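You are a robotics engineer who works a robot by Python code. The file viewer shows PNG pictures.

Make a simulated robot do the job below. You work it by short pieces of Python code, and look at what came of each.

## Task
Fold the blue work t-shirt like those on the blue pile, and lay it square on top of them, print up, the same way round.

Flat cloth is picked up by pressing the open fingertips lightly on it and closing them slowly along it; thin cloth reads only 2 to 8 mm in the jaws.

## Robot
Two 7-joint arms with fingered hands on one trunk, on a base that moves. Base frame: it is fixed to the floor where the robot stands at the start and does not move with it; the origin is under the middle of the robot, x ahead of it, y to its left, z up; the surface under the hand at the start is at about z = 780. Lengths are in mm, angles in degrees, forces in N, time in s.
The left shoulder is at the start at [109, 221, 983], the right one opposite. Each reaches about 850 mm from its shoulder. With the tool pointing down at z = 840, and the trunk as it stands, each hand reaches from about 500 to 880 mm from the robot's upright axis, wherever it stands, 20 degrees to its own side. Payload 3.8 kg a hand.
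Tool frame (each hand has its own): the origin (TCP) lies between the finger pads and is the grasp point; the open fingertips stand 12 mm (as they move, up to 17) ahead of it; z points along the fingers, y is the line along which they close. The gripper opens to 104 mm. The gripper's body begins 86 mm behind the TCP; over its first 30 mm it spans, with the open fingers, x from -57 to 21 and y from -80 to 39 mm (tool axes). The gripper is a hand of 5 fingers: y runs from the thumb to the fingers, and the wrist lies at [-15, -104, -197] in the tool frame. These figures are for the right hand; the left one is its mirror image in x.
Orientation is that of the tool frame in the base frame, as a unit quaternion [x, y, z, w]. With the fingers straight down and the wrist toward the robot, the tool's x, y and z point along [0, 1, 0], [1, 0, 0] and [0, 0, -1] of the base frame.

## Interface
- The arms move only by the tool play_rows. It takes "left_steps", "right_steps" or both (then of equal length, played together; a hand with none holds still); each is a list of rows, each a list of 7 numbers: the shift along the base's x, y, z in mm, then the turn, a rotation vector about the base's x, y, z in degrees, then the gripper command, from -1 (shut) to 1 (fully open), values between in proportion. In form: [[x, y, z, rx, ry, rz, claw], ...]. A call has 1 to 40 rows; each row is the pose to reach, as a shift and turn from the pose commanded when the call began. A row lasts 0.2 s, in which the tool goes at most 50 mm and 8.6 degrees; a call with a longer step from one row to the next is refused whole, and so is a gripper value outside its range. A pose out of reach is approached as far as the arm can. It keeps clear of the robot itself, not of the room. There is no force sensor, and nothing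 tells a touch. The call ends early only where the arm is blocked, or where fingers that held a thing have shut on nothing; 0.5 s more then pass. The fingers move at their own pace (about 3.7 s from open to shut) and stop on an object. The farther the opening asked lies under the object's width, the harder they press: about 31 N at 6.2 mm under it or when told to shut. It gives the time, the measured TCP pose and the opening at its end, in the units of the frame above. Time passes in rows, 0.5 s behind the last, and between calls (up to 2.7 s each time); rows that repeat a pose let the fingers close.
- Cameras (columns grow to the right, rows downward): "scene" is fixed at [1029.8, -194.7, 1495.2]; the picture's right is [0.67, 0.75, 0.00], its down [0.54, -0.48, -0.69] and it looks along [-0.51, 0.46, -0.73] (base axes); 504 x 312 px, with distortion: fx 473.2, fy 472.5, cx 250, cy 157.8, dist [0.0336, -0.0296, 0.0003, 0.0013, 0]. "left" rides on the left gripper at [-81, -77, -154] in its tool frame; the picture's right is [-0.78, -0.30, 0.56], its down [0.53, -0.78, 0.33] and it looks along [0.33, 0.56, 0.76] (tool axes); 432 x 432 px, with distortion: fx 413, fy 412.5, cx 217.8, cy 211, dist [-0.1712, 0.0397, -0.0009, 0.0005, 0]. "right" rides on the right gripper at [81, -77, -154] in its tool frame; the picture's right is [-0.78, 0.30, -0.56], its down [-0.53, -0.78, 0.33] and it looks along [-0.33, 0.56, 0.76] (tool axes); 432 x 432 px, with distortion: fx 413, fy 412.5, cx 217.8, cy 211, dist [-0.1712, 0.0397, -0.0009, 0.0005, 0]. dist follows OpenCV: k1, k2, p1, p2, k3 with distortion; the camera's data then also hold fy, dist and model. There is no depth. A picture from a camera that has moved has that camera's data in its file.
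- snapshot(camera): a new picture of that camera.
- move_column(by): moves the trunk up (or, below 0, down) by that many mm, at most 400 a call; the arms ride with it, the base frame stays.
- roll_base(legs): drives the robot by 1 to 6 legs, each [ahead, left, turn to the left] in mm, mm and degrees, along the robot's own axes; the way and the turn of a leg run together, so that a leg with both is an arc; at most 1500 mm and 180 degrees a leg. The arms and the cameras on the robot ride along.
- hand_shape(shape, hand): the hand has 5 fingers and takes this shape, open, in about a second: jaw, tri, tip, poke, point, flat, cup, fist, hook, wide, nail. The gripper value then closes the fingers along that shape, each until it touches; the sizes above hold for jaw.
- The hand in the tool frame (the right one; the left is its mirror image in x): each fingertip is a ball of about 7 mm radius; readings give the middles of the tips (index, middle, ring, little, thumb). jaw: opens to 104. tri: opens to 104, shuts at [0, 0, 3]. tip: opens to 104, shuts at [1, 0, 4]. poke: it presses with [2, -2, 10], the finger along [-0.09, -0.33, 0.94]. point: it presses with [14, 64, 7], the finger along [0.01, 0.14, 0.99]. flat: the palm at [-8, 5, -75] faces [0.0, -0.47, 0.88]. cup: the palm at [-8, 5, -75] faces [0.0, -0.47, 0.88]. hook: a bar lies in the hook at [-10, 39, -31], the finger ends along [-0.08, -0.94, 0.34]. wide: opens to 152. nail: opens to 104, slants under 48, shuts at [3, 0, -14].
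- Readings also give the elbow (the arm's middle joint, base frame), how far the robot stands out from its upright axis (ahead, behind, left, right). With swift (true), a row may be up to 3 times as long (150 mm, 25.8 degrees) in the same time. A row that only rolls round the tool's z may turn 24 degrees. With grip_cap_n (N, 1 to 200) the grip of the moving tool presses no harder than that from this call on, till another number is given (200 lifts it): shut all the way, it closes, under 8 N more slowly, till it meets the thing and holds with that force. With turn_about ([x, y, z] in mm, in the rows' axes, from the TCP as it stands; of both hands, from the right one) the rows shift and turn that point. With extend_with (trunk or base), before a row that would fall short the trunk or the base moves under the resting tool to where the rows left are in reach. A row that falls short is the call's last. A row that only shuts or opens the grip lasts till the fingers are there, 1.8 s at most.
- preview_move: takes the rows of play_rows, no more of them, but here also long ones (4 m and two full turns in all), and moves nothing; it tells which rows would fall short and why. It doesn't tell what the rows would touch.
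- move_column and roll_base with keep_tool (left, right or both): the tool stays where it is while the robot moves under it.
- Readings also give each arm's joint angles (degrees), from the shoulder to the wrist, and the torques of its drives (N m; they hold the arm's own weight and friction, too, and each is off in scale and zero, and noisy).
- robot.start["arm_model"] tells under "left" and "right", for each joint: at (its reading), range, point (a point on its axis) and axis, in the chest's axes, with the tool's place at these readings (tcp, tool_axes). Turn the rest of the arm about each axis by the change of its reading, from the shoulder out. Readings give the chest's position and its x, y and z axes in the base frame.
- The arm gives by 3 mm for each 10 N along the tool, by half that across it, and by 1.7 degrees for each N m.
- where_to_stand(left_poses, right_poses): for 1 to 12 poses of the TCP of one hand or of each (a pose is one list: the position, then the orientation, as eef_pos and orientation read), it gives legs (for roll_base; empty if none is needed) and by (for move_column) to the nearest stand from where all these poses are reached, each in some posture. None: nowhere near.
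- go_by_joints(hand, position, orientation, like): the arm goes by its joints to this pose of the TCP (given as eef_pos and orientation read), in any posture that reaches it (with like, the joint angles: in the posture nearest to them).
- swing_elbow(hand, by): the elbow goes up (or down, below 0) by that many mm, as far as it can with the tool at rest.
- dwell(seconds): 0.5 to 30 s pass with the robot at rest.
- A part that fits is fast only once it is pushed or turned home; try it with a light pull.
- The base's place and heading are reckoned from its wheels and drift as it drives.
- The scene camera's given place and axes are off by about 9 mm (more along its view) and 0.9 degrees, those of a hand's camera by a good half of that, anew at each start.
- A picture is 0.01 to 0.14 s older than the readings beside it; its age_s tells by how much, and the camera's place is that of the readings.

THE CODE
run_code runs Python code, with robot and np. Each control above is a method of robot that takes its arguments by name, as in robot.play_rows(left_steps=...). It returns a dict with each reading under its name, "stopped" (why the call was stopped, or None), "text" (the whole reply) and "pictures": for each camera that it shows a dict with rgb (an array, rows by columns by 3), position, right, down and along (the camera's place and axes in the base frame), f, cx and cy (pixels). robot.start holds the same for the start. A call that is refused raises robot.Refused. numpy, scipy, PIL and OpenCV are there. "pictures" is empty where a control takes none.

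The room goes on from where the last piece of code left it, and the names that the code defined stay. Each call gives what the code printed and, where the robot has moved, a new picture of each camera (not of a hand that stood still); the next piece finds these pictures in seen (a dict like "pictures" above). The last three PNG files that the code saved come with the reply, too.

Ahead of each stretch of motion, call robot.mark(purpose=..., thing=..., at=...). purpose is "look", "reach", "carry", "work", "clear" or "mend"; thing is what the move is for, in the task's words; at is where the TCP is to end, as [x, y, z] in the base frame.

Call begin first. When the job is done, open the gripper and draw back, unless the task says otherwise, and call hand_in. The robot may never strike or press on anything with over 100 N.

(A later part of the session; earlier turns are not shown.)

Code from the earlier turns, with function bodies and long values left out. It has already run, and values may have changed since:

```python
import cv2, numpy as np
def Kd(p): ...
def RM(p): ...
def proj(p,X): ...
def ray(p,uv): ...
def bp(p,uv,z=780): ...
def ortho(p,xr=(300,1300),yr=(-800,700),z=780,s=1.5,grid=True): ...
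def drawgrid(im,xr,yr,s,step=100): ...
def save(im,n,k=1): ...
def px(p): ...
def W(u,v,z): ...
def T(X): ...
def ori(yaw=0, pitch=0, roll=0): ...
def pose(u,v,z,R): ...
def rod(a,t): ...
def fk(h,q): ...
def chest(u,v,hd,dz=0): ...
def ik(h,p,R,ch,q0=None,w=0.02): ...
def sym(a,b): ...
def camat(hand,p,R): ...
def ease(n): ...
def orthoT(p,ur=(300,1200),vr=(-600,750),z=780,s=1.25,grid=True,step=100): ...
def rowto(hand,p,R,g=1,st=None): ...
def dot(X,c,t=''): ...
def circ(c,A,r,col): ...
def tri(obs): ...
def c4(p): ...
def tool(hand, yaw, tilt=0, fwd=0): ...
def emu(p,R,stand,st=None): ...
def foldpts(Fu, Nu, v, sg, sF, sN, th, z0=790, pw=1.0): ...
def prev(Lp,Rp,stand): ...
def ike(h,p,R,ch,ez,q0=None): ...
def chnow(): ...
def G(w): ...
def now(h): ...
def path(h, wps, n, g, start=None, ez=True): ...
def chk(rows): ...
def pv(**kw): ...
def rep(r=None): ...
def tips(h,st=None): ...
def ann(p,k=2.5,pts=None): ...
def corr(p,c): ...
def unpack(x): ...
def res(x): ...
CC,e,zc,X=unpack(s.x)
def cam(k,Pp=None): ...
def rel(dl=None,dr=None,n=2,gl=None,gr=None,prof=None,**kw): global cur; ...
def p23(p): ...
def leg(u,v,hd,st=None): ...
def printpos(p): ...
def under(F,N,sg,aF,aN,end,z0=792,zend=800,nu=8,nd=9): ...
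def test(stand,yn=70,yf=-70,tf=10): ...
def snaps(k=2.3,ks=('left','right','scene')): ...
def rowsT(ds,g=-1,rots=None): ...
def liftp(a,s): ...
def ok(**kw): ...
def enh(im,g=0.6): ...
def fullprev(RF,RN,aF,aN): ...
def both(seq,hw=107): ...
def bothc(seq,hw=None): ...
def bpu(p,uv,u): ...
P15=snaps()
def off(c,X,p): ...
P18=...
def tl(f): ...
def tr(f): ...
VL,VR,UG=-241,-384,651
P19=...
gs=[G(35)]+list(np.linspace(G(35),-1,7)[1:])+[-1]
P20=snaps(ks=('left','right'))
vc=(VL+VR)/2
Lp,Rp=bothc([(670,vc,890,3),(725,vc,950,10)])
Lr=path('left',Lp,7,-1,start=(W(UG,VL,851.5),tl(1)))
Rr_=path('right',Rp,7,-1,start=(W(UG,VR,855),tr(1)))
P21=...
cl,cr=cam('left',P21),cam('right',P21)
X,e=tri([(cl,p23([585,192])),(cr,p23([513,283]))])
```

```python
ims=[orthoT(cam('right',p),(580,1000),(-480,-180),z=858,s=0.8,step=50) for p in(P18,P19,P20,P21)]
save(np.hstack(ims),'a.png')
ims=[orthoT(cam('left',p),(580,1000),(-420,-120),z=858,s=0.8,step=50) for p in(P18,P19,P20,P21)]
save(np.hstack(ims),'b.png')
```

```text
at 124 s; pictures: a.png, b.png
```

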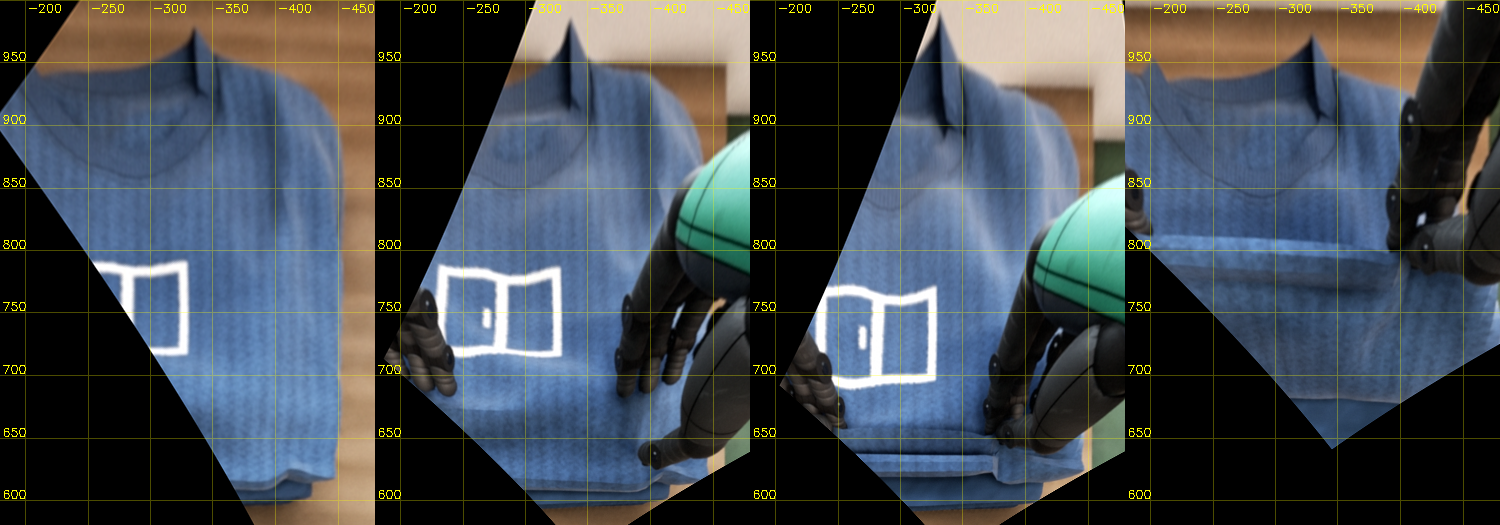

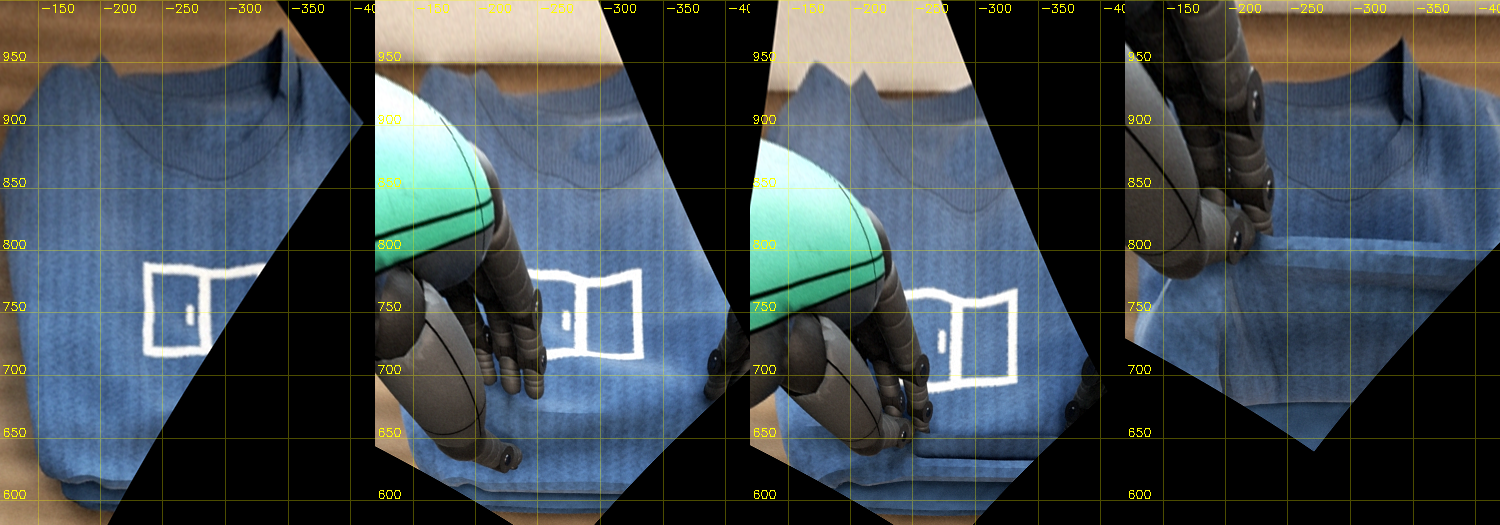

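```python
print(T(cl['position']).round(0),T(cr['position']).round(0))
for nm,c,p in(('Lridge top',cl,[400,803]),('Lridge bot',cl,[380,930]),('Lsil',cl,[332,803]),('Lsil2',cl,[380,990]),('Lcrease',cl,[625,990]),('Lcrease2',cl,[780,910]),('Rsil',cr,[626,858]),('Rsil2',cr,[612,900]),('Rsil3',cr,[603,988]),('Rfar',cr,[612,665])):
    print(nm,[T(bp(c,p23([p]),z))[0].round(0).tolist() for z in(850,875,900,925)])
def st(im,lo=20,hi=190):
    g=im.astype(np.float32)[...,2];g=cv2.GaussianBlur(g,(0,0),1.2);return np.dstack([np.clip((g-lo)/(hi-lo)*255,0,255).astype(np.uint8)]*3)
acc={k:np.mean([robot.snapshot(camera=k)['pictures'][k]['rgb'] for _ in range(3)],0) for k in('left','right')}
save(st(acc['left'],50,200)[200:432,120:432],'l.png',3.3);save(st(acc['right'],60,200)[200:432,0:300],'r.png',3.3)
```

```text
[ 608. -284. 1093.] [ 611. -331. 1096.]
Lridge top [[782.0, -152.0, 850.0], [764.0, -165.0, 875.0], [746.0, -179.0, 900.0], [728.0, -193.0, 925.0]]
Lridge bot [[748.0, -129.0, 850.0], [733.0, -145.0, 875.0], [719.0, -161.0, 900.0], [704.0, -177.0, 925.0]]
Lsil [[799.0, -126.0, 850.0], [780.0, -143.0, 875.0], [760.0, -159.0, 900.0], [740.0, -175.0, 925.0]]
Lsil2 [[730.0, -122.0, 850.0], [718.0, -139.0, 875.0], [705.0, -156.0, 900.0], [693.0, -172.0, 925.0]]
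Lcrease [[690.0, -194.0, 850.0], [681.0, -203.0, 875.0], [673.0, -213.0, 900.0], [665.0, -222.0, 925.0]]
Lcrease2 [[684.0, -240.0, 850.0], [676.0, -245.0, 875.0], [668.0, -249.0, 900.0], [661.0, -254.0, 925.0]]
Rsil [[778.0, -483.0, 850.0], [761.0, -467.0, 875.0], [744.0, -452.0, 900.0], [727.0, -437.0, 925.0]]
Rsil2 [[762.0, -483.0, 850.0], [746.0, -468.0, 875.0], [731.0, -452.0, 900.0], [716.0, -437.0, 925.0]]
Rsil3 [[734.0, -491.0, 850.0], [722.0, -474.0, 875.0], [709.0, -458.0, 900.0], [697.0, -442.0, 925.0]]
Rfar [[841.0, -450.0, 850.0], [818.0, -438.0, 875.0], [795.0, -426.0, 900.0], [771.0, -414.0, 925.0]]
at 124 s; pictures: l.png, r.png
```

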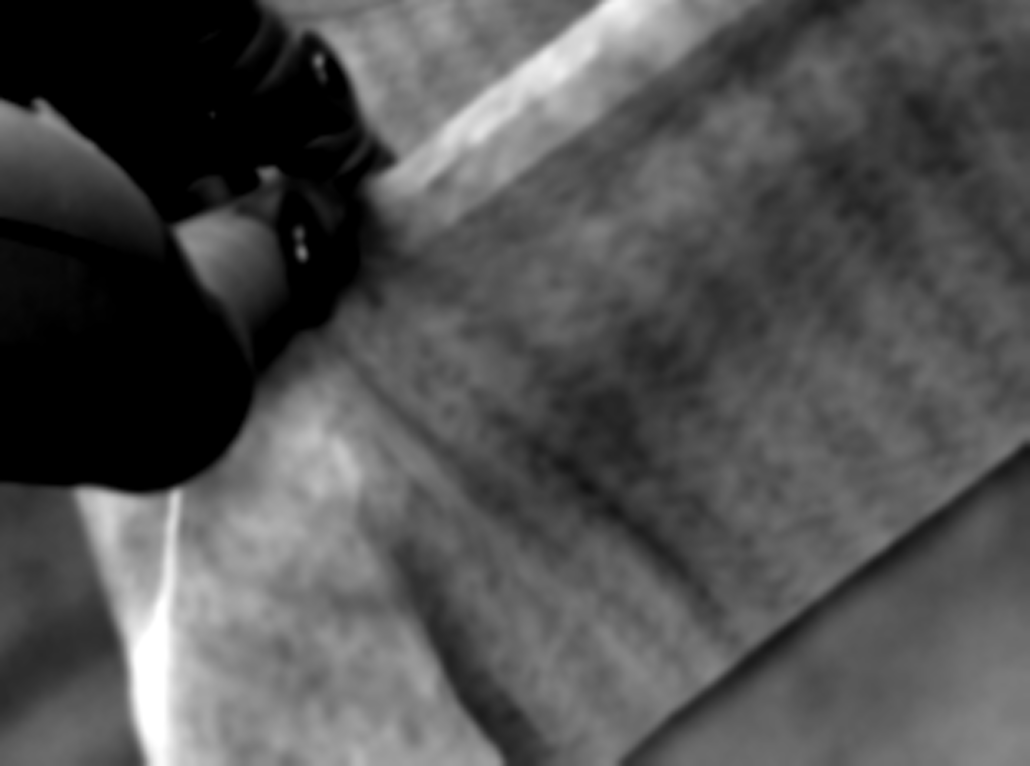

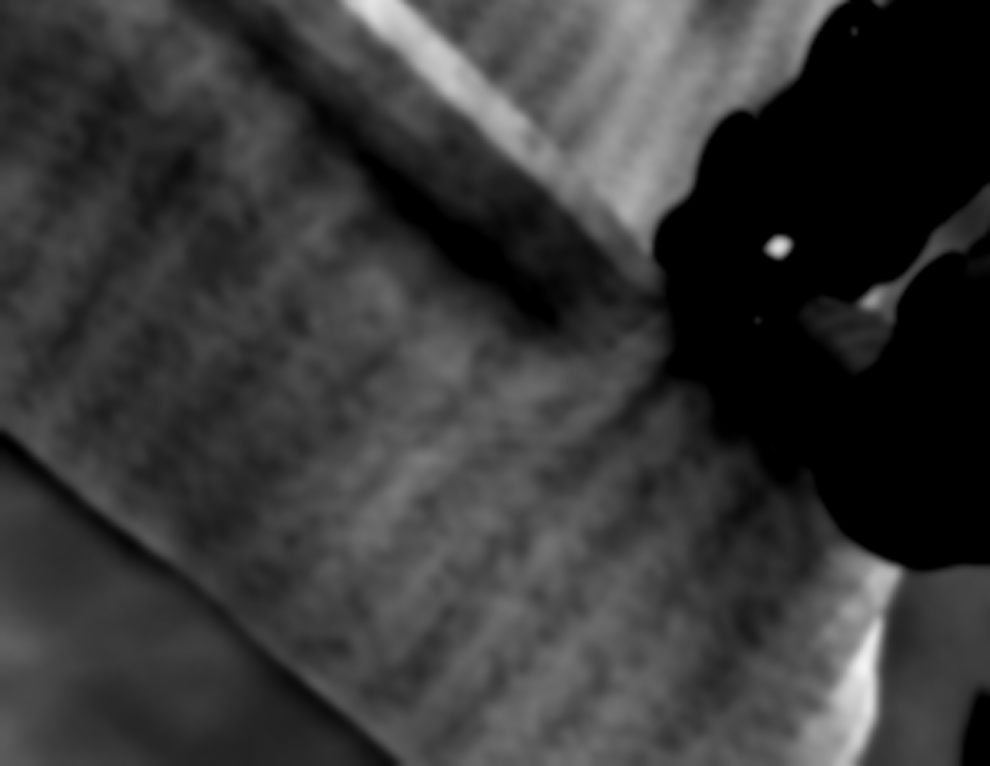

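```python
Lp,Rp=bothc([(820,vc,1048,22),(912,vc,1145,33)])
Lr=path('left',Lp,13,-1);Rr_=path('right',Rp,13,-1)
if ok(left_steps=Lr,right_steps=Rr_):
    cur=robot.play_rows(left_steps=Lr,right_steps=Rr_);rep()
    P22=snaps(ks=('left','right'))
```

```text
every row is in reach [(26.0, 2.2), (26.0, 2.3)]
t 127.1 stopped None base [63.3, -258.8, -9.2] chest [135.4, -273.9, 996.4] out [840.0, 340.0, 310.0, 390.0]
left [ 912.1 -241.  1144.4] w 2.2 y [ 0.83 -0.15  0.54] z [ 0.514 -0.179 -0.839] elbow [ 478.  -13. 1110.] q [135.4, 8.5, -82.8, 43.5, 70.2, -51.0, 33.1] 
   tq [19.1, 2.54, 4.18, -1.91, -0.81, 1.2, 0.22] tips [[-6.6, 13.3, 4.3], [12.3, 9.0, 2.6], [26.3, 5.4, -1.9], [42.6, 5.0, -12.3], [1.7, 5.7, -3.6]]
right [ 912.4 -384.2 1144.6] w 0.0 y [0.83 0.15 0.54] z [ 0.516  0.182 -0.837] elbow [ 461. -575. 1103.] q [136.0, 26.8, -85.3, 54.4, -100.8, 48.8, -155.6] 
   tq [17.77, 0.18, 6.11, -1.24, -0.54, -1.33, 0.03] tips [[8.1, 8.7, 5.2], [-11.8, 7.1, 3.8], [-28.1, 0.3, 0.4], [-42.6, 3.2, -11.4], [-0.1, 0.6, -1.0]]
at 128 s; pictures: scene, right, left, left.png, right.png
```

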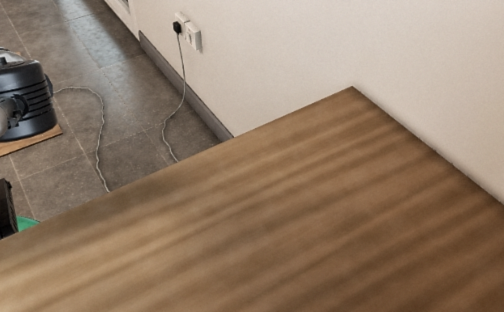

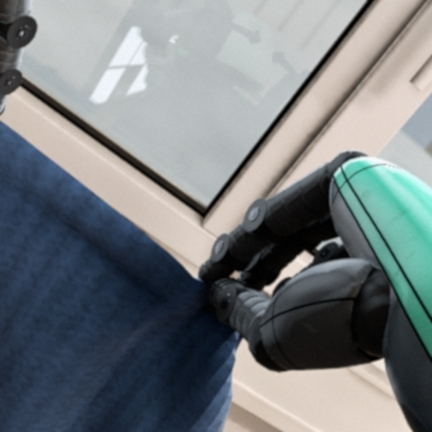

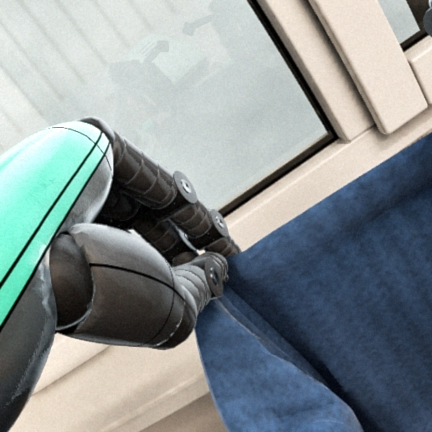

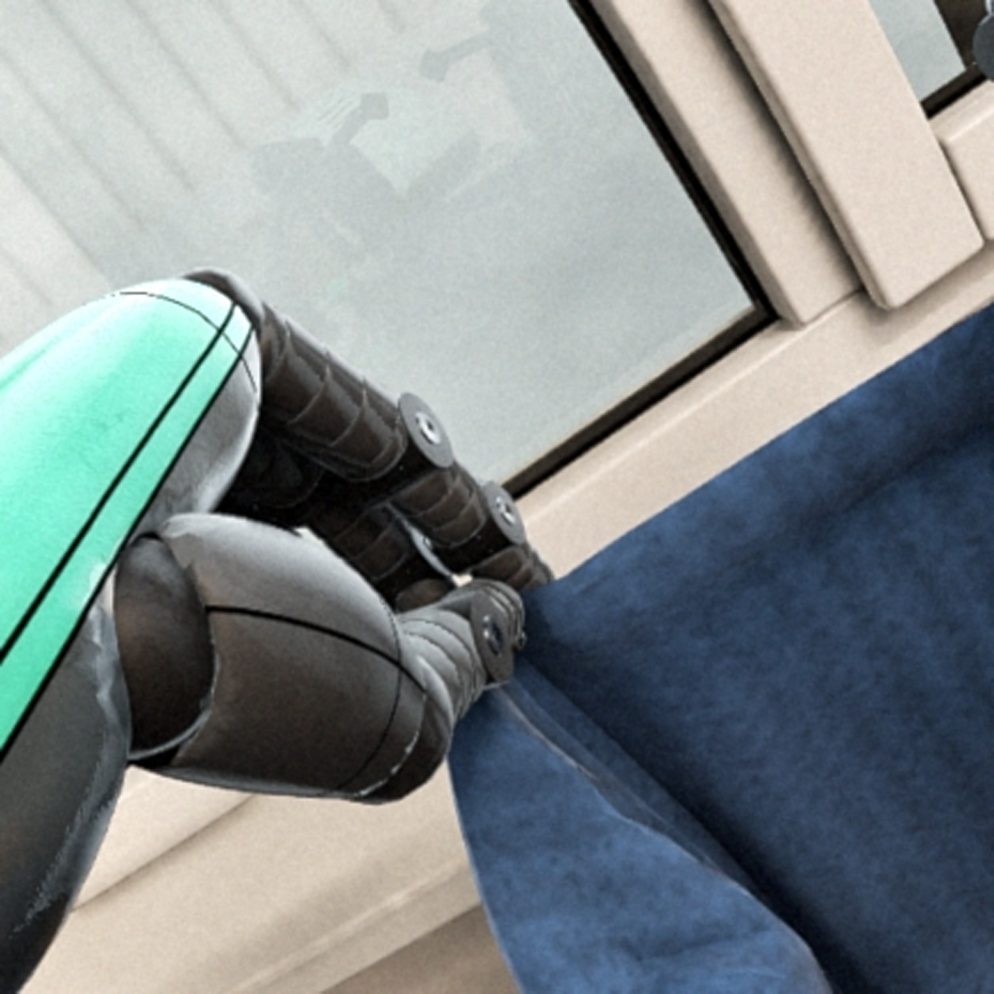

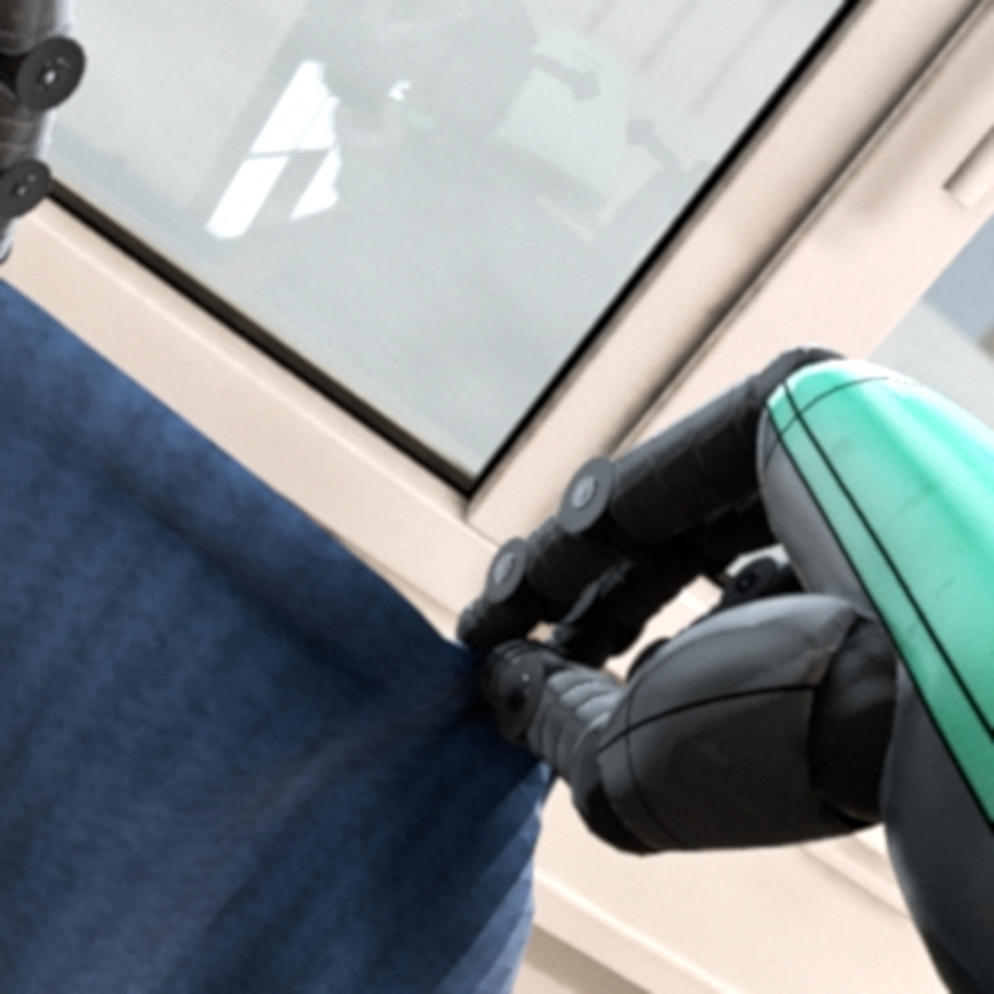

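```python
cl,cr=cam('left',P22),cam('right',P22)
for nm,c,p in(('L1',cl,[450,760]),('L2',cl,[480,900]),('L3',cl,[522,990]),('Llobe',cl,[610,810]),('Llobe2',cl,[815,970]),('R1',cr,[552,775]),('R2',cr,[533,900]),('R3',cr,[517,990])):
    print(nm,[bpu(c,p23([p]),u)[0].round(0).tolist() for u in(875,895,915,935)])
```

```text
L1 [[875.0, -230.0, 1153.0], [895.0, -222.0, 1140.0], [915.0, -214.0, 1126.0], [935.0, -207.0, 1113.0]]
L2 [[875.0, -216.0, 1124.0], [895.0, -206.0, 1106.0], [915.0, -196.0, 1088.0], [935.0, -185.0, 1071.0]]
L3 [[875.0, -208.0, 1099.0], [895.0, -196.0, 1077.0], [915.0, -185.0, 1055.0], [935.0, -174.0, 1033.0]]
Llobe [[875.0, -244.0, 1126.0], [895.0, -239.0, 1109.0], [915.0, -234.0, 1091.0], [935.0, -228.0, 1074.0]]
Llobe2 [[875.0, -254.0, 1060.0], [895.0, -250.0, 1031.0], [915.0, -246.0, 1003.0], [935.0, -242.0, 974.0]]
R1 [[875.0, -388.0, 1156.0], [895.0, -396.0, 1143.0], [915.0, -404.0, 1129.0], [935.0, -412.0, 1116.0]]
R2 [[875.0, -402.0, 1132.0], [895.0, -412.0, 1115.0], [915.0, -422.0, 1097.0], [935.0, -433.0, 1080.0]]
R3 [[875.0, -413.0, 1111.0], [895.0, -425.0, 1090.0], [915.0, -438.0, 1069.0], [935.0, -450.0, 1049.0]]
at 128 s; pictures: none, as the robot has not moved
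```

```python
Lp,Rp=bothc([(815,vc,1048,22),(720,vc,950,10),(672,vc,895,4),(657,vc,876,2)])
Lr=path('left',Lp,20,-1);Rr_=path('right',Rp,20,-1)
if ok(left_steps=Lr,right_steps=Rr_):
    cur=robot.play_rows(left_steps=Lr,right_steps=Rr_);rep()
    P23=snaps(ks=('left','right'))
```

```text
every row is in reach [(23.0, 2.0), (23.0, 2.0)]
t 132.2 stopped None base [63.3, -258.8, -9.2] chest [135.7, -274.0, 995.7] out [600.0, 340.0, 430.0, 530.0]
left [ 656.5 -241.4  876.2] w 1.8 y [ 0.97 -0.23  0.04] z [ 0.021 -0.076 -0.997] elbow [ 455.  125. 1055.] q [128.0, 37.1, -93.2, 114.8, 70.6, -71.9, 71.1] 
   tq [14.24, 0.81, 7.16, -2.76, -0.69, 0.23, 0.2] tips [[-6.6, 13.3, 4.3], [12.0, 9.1, 3.9], [26.3, 5.4, -1.9], [42.6, 5.0, -12.3], [1.7, 5.7, -3.6]]
right [ 656.8 -383.4  875.9] w 0.0 y [0.97 0.22 0.04] z [ 0.02   0.076 -0.997] elbow [ 375. -710. 1036.] q [130.4, 60.9, -96.0, 122.6, -104.4, 66.7, -124.8] 
   tq [10.98, -2.36, 7.87, -2.33, -0.46, -0.57, -0.01] tips [[6.9, 8.7, 4.7], [-11.8, 7.1, 3.8], [-28.1, 0.3, 0.4], [-42.6, 3.2, -11.4], [0.7, 1.6, -0.9]]
at 133 s; pictures: scene, right, left, left.png, right.png
```

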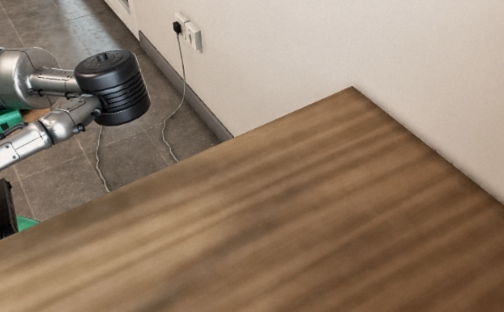

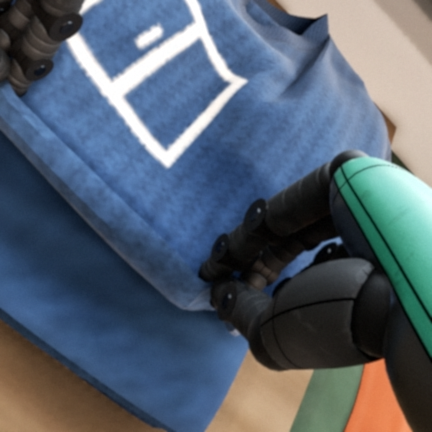

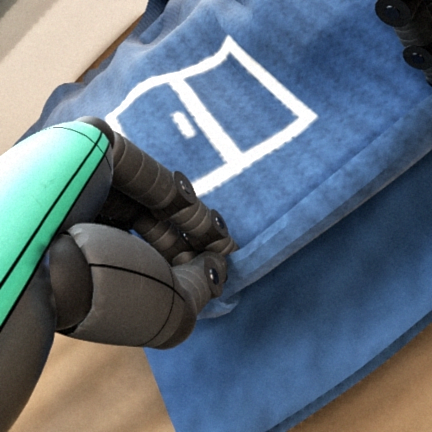

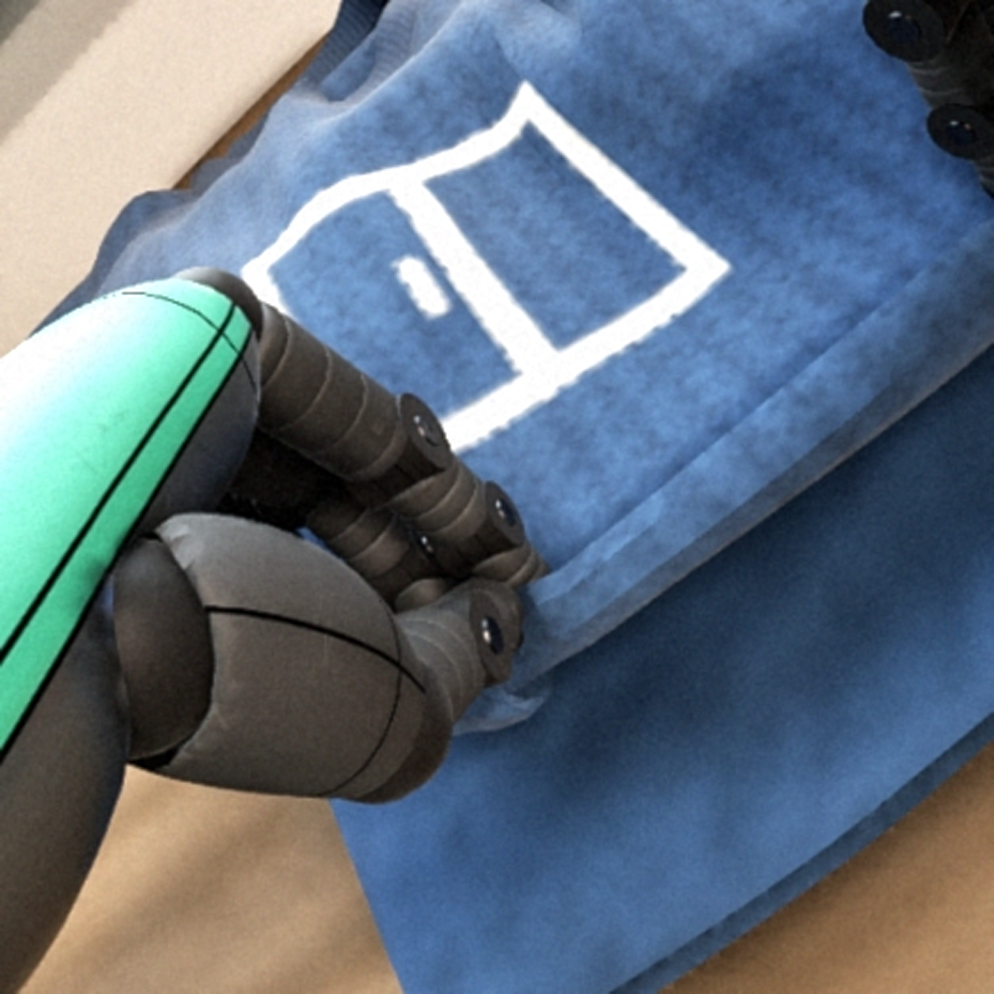

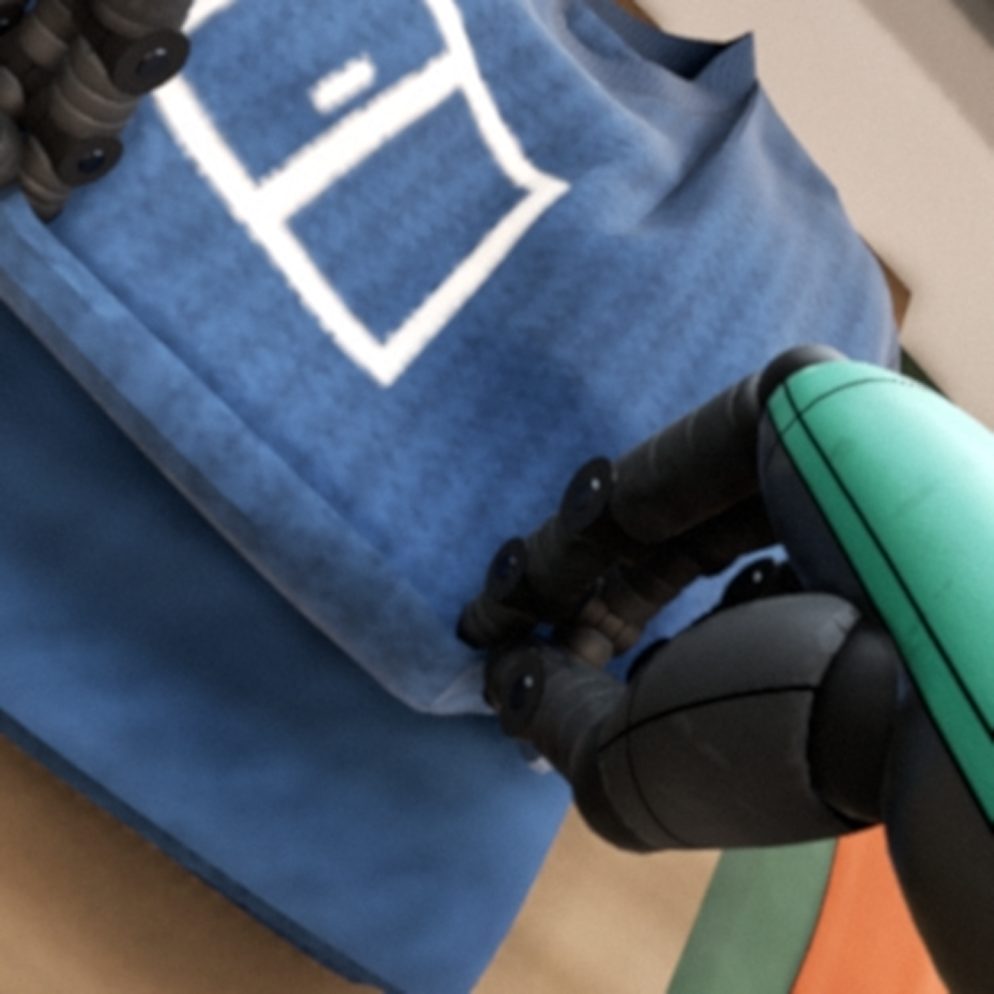

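```python
cl,cr=cam('left',P23),cam('right',P23)
for nm,ob in dict(BR=[[732,267],[388,388]],TR=[[526,80],[572,186]],Tmid=[[400,170],[475,57]],Bmid=[[548,398],[250,228]],handle=[[422,287],[343,86]]).items():
    X,e=tri([(cl,p23(ob[0])),(cr,p23(ob[1]))]);print(nm,T(X).round(0),e)
save(np.hstack([orthoT(cl,(580,1020),(-420,-100),z=865,s=0.6,step=50),orthoT(cr,(580,1020),(-500,-200),z=865,s=0.6,step=50)]),'o.png')
```

```text
BR [ 689. -326.  878.] [[-1.6, -1.7], [-1.5, 1.8]]
TR [ 754. -325.  902.] [[-1.0, -1.0], [-1.0, 1.1]]
Tmid [ 752. -289.  909.] [[-2.0, -2.0], [-1.9, 2.3]]
Bmid [ 704. -278.  869.] [[-1.2, -1.1], [-1.1, 1.3]]
handle [ 724. -275.  901.] [[-0.9, -0.8], [-0.8, 1.0]]
at 133 s; pictures: o.png
```

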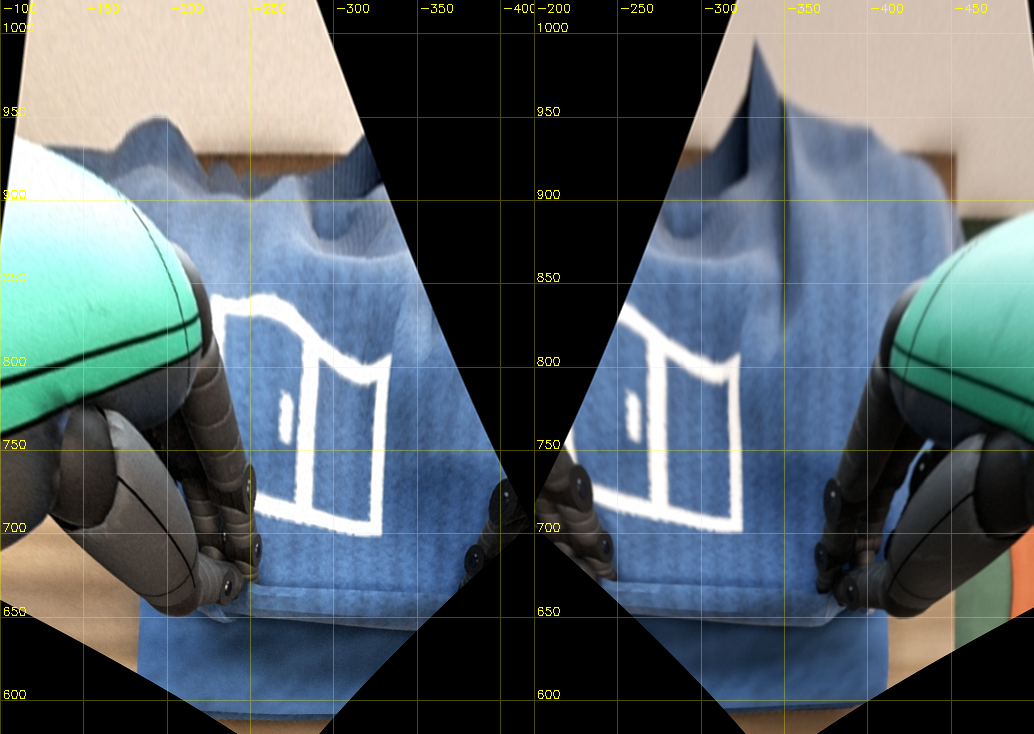

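```python
print('board on floor',T(bp(cam('scene',P15),p23([[0,362],[120,312],[105,228],[80,232]]),10)).round(0).tolist())
for S4 in[(-110,60,0),(-90,60,0)]:
    seq=[(760,0,1212,40),(600,171,1180,30),(430,171,1150,20),(405,171,1082,15),(490,171,1076,18),(630,171,940,28),(765,171,812,38)]
    print(S4,prev(*bothc(seq),S4))
Lp,Rp=bothc([(700,vc,935,8),(810,vc,1060,24),(890,vc,1170,38),(890,vc,1215,42)])
Lr=path('left',Lp,17,-1);Rr_=path('right',Rp,17,-1);ok(left_steps=Lr,right_steps=Rr_)
```

```text
board on floor [[-731.0, -141.0, 10.0], [-743.0, 89.0, 10.0], [-1018.0, 143.0, 10.0], [-1033.0, 95.0, 10.0]]
(-110, 60, 0) left hand would fall short: row 1, 2 (row 1: the arm is stretched; short by 53.0 mm and 4.0 degrees; another posture of the arm reaches the last pose; with extend_with the robot looks for a place from which the rows are in reach) | right hand would fall short: row 1 (row 1: joint 7 at its end (1 is at the shoulder); short by 36.0 mm and 3.0 degrees; another posture of the arm reaches the last pose; with extend_with the robot looks for a place from which the 
(-90, 60, 0) left hand would fall short: row 1 (row 1: the arm is stretched; short by 28.0 mm and 2.0 degrees; another posture of the arm reaches the last pose; with extend_with the robot looks for a place from which the rows are in reach) | right hand would fall short: row 1 (row 1: joint 7 at its end (1 is at the shoulder); short by 12.0 mm and 1.0 degrees; another posture of the arm reaches the last pose; with extend_with the robot looks for a place from which the 
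every row is in reach [(32.0, 3.0), (32.0, 3.0)]
at 136 s; pictures: scene
```

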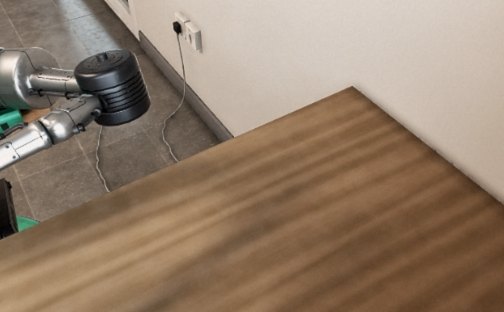

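```python
rep()
```

```text
t 132.2 stopped None base [63.3, -258.8, -9.2] chest [135.7, -274.0, 995.7] out [600.0, 340.0, 430.0, 530.0]
left [ 656.5 -241.4  876.2] w 1.8 y [ 0.97 -0.23  0.04] z [ 0.021 -0.076 -0.997] elbow [ 455.  125. 1055.] q [128.0, 37.1, -93.2, 114.8, 70.6, -71.9, 71.1] 
   tq [14.24, 0.81, 7.16, -2.76, -0.69, 0.23, 0.2] tips [[-6.6, 13.3, 4.3], [12.0, 9.1, 3.9], [26.3, 5.4, -1.9], [42.6, 5.0, -12.3], [1.7, 5.7, -3.6]]
right [ 656.8 -383.4  875.9] w 0.0 y [0.97 0.22 0.04] z [ 0.02   0.076 -0.997] elbow [ 375. -710. 1036.] q [130.4, 60.9, -96.0, 122.6, -104.4, 66.7, -124.8] 
   tq [10.98, -2.36, 7.87, -2.33, -0.46, -0.57, -0.01] tips [[6.9, 8.7, 4.7], [-11.8, 7.1, 3.8], [-28.1, 0.3, 0.4], [-42.6, 3.2, -11.4], [0.7, 1.6, -0.9]]
at 136 s; pictures: none, as the robot has not moved
```

```python
P=snaps()
print(np.round(Lr,1)); print(np.round(Rr_,1))
print(CC)
```

```text
[[  8.5  -1.3  12.2  -0.5  -1.1   0.1  -1. ]
 [ 19.5  -3.   27.5  -1.   -2.5   0.3  -1. ]
 [ 32.6  -5.   45.3  -1.7  -4.1   0.5  -1. ]
 [ 47.7  -7.4  64.8  -2.5  -6.    0.8  -1. ]
 [ 65.  -10.2  85.4  -3.5  -8.4   0.9  -1. ]
 [ 83.9 -13.3 106.7  -4.6 -10.9   1.1  -1. ]
 [103.9 -16.6 128.6  -5.7 -13.5   1.3  -1. ]
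 [124.1 -19.9 151.1  -6.8 -16.3   1.5  -1. ]
 [143.9 -23.2 174.3  -7.9 -19.    1.7  -1. ]
 [163.6 -26.4 197.8  -9.1 -21.8   1.9  -1. ]
 [186.  -30.1 220.5 -10.2 -24.6   2.1  -1. ]
 [206.8 -33.5 242.5 -11.3 -27.3   2.3  -1. ]
 [222.1 -36.  264.1 -12.4 -29.8   2.5  -1. ]
 [229.7 -37.2 284.9 -13.3 -32.1   2.7  -1. ]
 [230.5 -37.4 304.9 -14.1 -34.    2.8  -1. ]
 [230.5 -37.4 323.5 -14.7 -35.5   3.   -1. ]
 [230.5 -37.4 338.8 -15.2 -36.7   3.   -1. ]]
[[  8.4  -1.5  12.3   0.1  -1.2  -0.1  -1. ]
 [ 19.2  -3.5  27.6   0.2  -2.7  -0.2  -1. ]
 [ 32.1  -5.8  45.4   0.3  -4.5  -0.3  -1. ]
 [ 47.2  -8.4  65.    0.4  -6.6  -0.4  -1. ]
 [ 64.4 -11.3  85.5   0.6  -9.2  -0.6  -1. ]
 [ 83.3 -14.4 106.9   0.8 -11.9  -0.8  -1. ]
 [103.3 -17.6 128.8   1.  -14.8  -1.   -1. ]
 [123.6 -20.9 151.3   1.1 -17.7  -1.2  -1. ]
 [143.4 -24.1 174.5   1.3 -20.6  -1.4  -1. ]
 [163.2 -27.3 198.    1.5 -23.7  -1.6  -1. ]
 [185.6 -31.  220.7   1.7 -26.7  -1.8  -1. ]
 [206.4 -34.4 242.8   1.9 -29.6  -2.   -1. ]
 [221.7 -36.9 264.3   2.1 -32.3  -2.2  -1. ]
 [229.3 -38.2 285.2   2.2 -34.8  -2.4  -1. ]
 [230.  -38.3 305.2   2.4 -36.8  -2.5  -1. ]
 [230.  -38.3 323.8   2.5 -38.5  -2.6  -1. ]
 [230.  -38.3 339.1   2.6 -39.7  -2.7  -1. ]]
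{'scene': array([ 5.0598264 , -2.32314319, -5.54044637, -0.2197777 , -0.69188487, -0.59771316]), 'left': array([-1.11911574,  2.32354342,  1.22163008,  0.20299109, -0.07294713,  0.47688746]), 'right': array([-2.94560222, -6.19378993, -1.01184228,  0.01263964, -0.17134162,  0.05086823])}
at 136 s; pictures: left.png, right.png, scene.png
```

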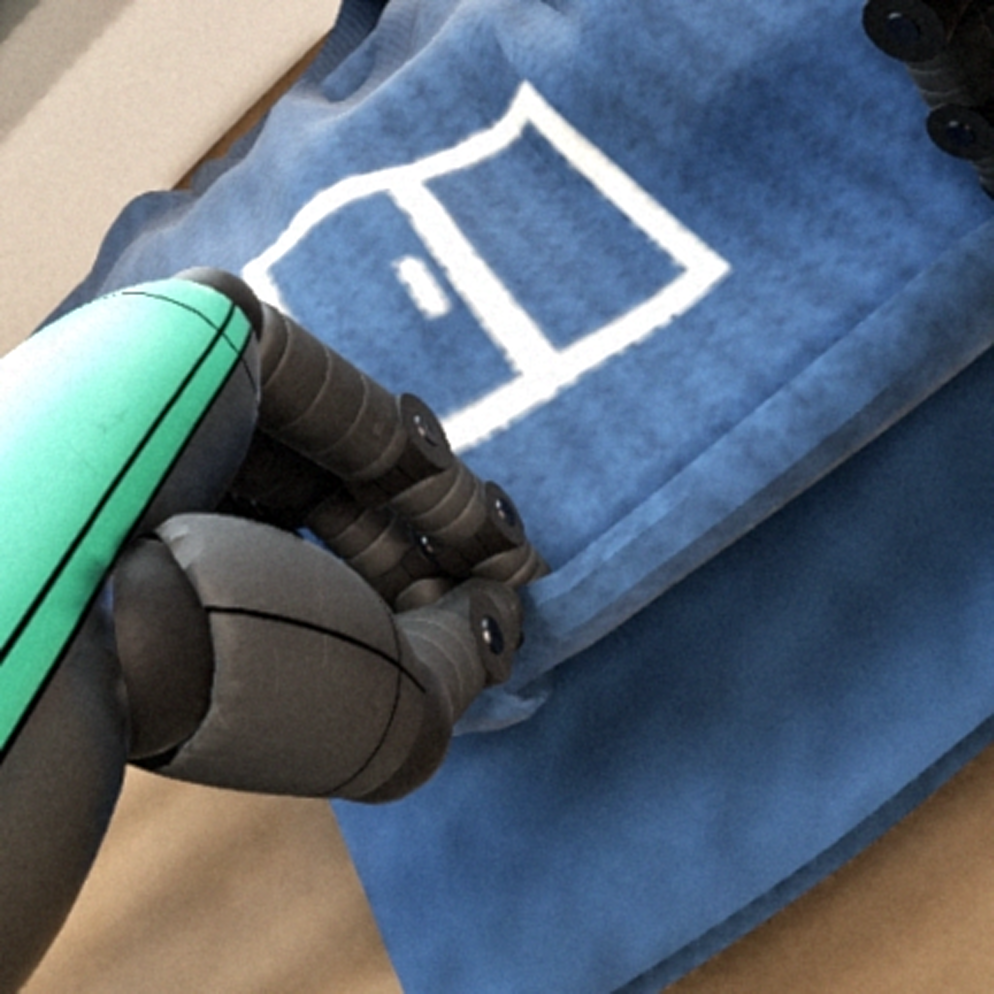

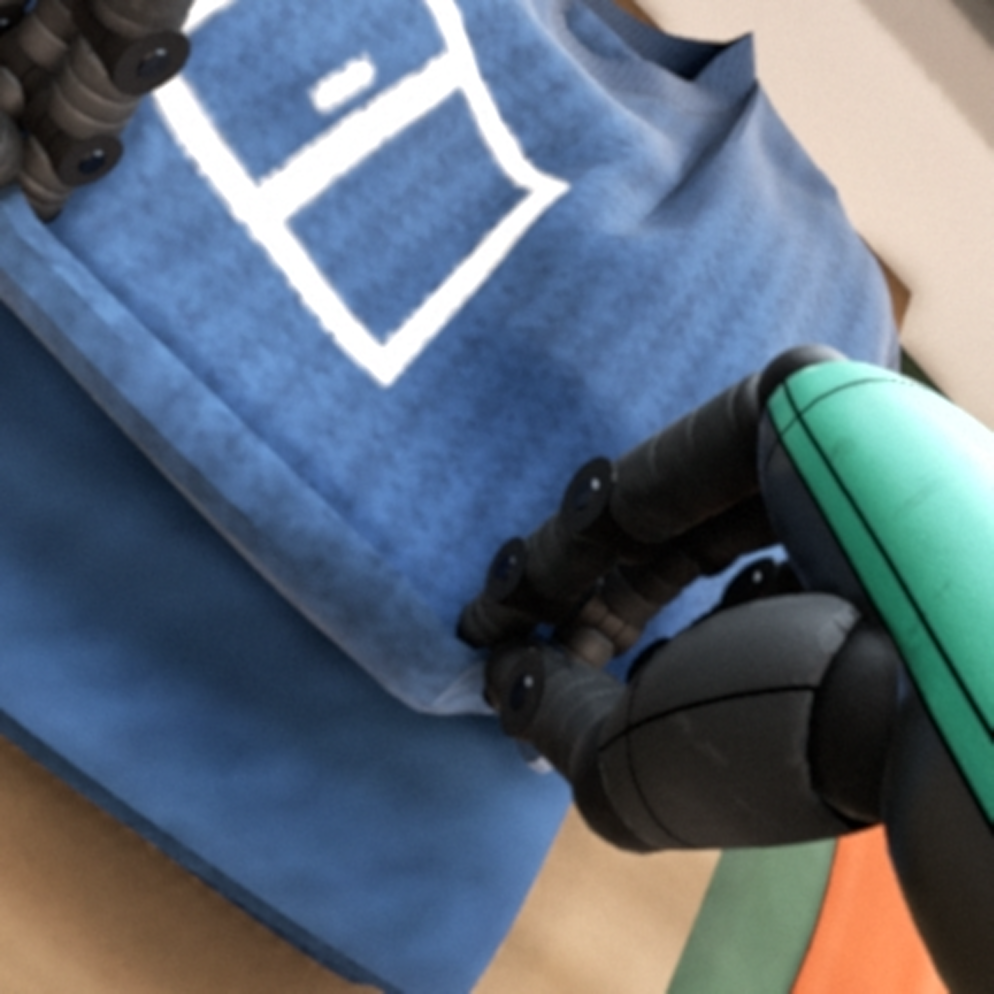

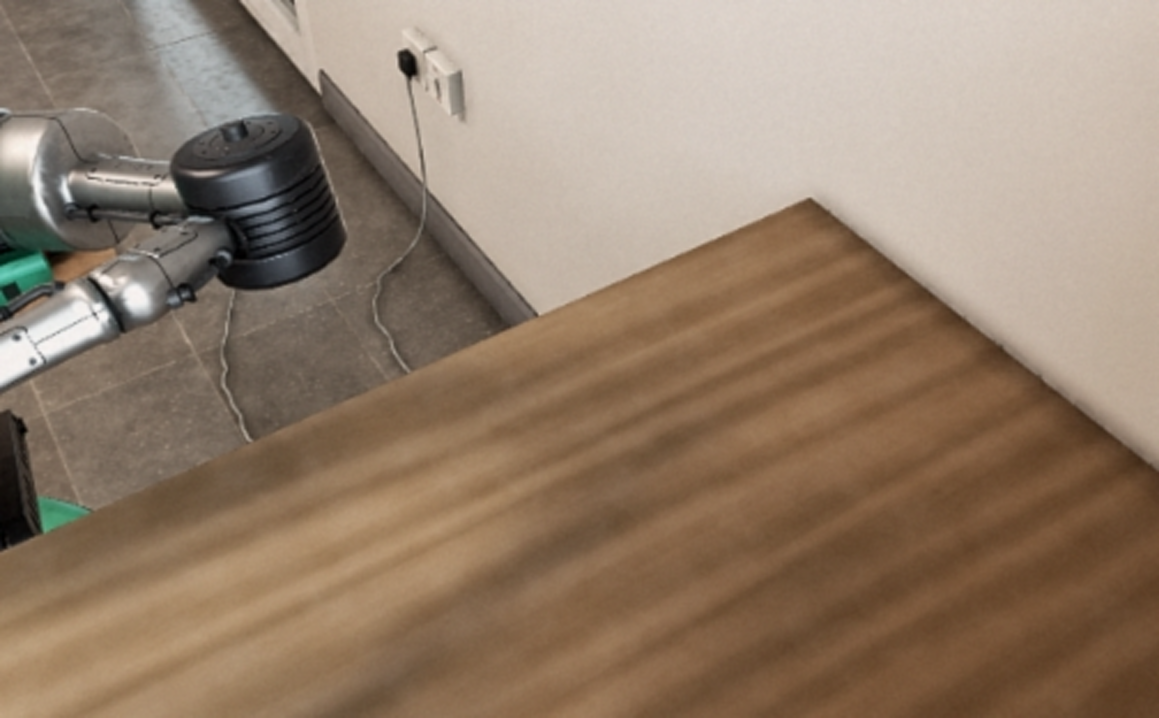

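```python
robot.mark(purpose='mend',thing='blue work t-shirt',at=[float(x) for x in W(890,vc,1215)])
if ok(left_steps=Lr,right_steps=Rr_):
    cur=robot.play_rows(left_steps=Lr,right_steps=Rr_)
    rep()
```

```text
every row is in reach [(32.0, 3.0), (32.0, 3.0)]
t 139.6 stopped None base [63.3, -258.7, -9.2] chest [135.2, -273.8, 996.1] out [810.0, 340.0, 330.0, 410.0]
left [ 890.2 -241.6 1214.6] w 1.8 y [ 0.74 -0.12  0.66] z [ 0.634 -0.204 -0.746] elbow [ 466.    4. 1129.] q [139.9, 11.9, -82.0, 50.3, 64.5, -49.4, 39.9] 
   tq [18.54, 2.45, 4.63, -2.24, -0.89, 1.17, 0.23] tips [[-6.6, 13.3, 4.3], [12.0, 9.1, 3.9], [26.3, 5.4, -1.9], [42.6, 5.0, -12.3], [1.7, 5.7, -3.6]]
right [ 889.7 -383.7 1215.3] w 0.0 y [0.73 0.13 0.67] z [ 0.64   0.201 -0.741] elbow [ 445. -590. 1119.] q [140.6, 30.0, -84.4, 60.2, -105.8, 46.1, -150.1] 
   tq [16.18, -0.33, 6.68, -1.76, -0.55, -1.32, 0.09] tips [[6.9, 8.7, 4.7], [-11.8, 7.1, 3.8], [-28.1, 0.3, 0.4], [-42.6, 3.2, -11.4], [-0.6, 1.4, -1.2]]
at 140 s; pictures: scene, right, left
```

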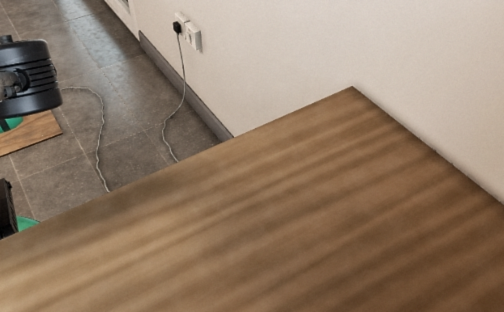

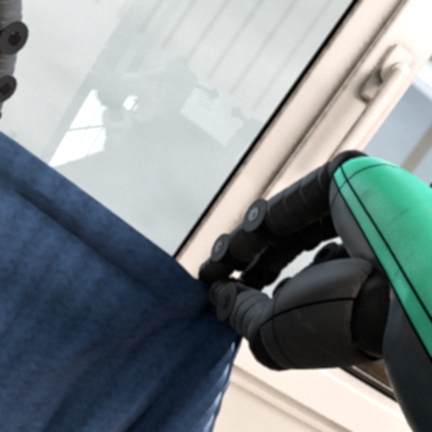

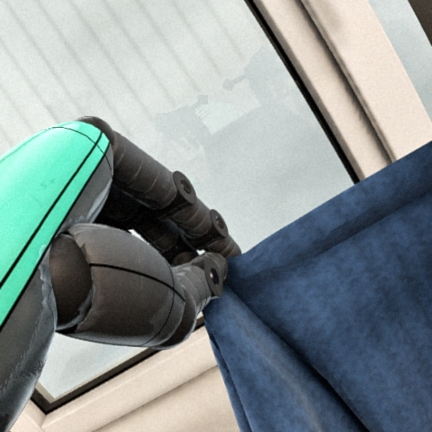

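```python
robot.mark(purpose='mend',thing='blue work t-shirt',at=[float(x) for x in W(686,-6,1215)])
cur=robot.roll_base(legs=[leg(-100,60,0)])
rep()
P=snaps()
```

```text
t 142.5 stopped None base [-83.3, 66.3, -9.2] chest [-11.7, 54.6, 996.1] out [810.0, 390.0, 360.0, 410.0]
left [ 692.2   58.6 1213.4] w 1.8 y [ 0.74 -0.12  0.66] z [ 0.633 -0.203 -0.747] elbow [ 268.  306. 1129.] q [139.9, 11.9, -82.1, 50.4, 64.4, -49.4, 40.0] 
   tq [19.43, 2.1, 4.95, -3.05, -0.87, 0.98, 0.15] tips [[-6.6, 13.3, 4.3], [12.0, 9.1, 3.9], [26.3, 5.4, -1.9], [42.6, 5.0, -12.3], [1.7, 5.7, -3.6]]
right [ 692.1  -83.8 1213.6] w 0.0 y [0.73 0.12 0.67] z [ 0.641  0.202 -0.74 ] elbow [ 246. -289. 1119.] q [140.6, 30.1, -84.5, 60.3, -105.9, 46.0, -150.0] 
   tq [16.63, -0.92, 6.91, -1.51, -0.39, -1.32, 0.06] tips [[6.9, 8.7, 4.7], [-11.8, 7.1, 3.8], [-28.1, 0.3, 0.4], [-42.6, 3.2, -11.4], [-0.6, 1.4, -1.2]]
at 144 s; pictures: scene, right, left, left.png, right.png, scene.png
```

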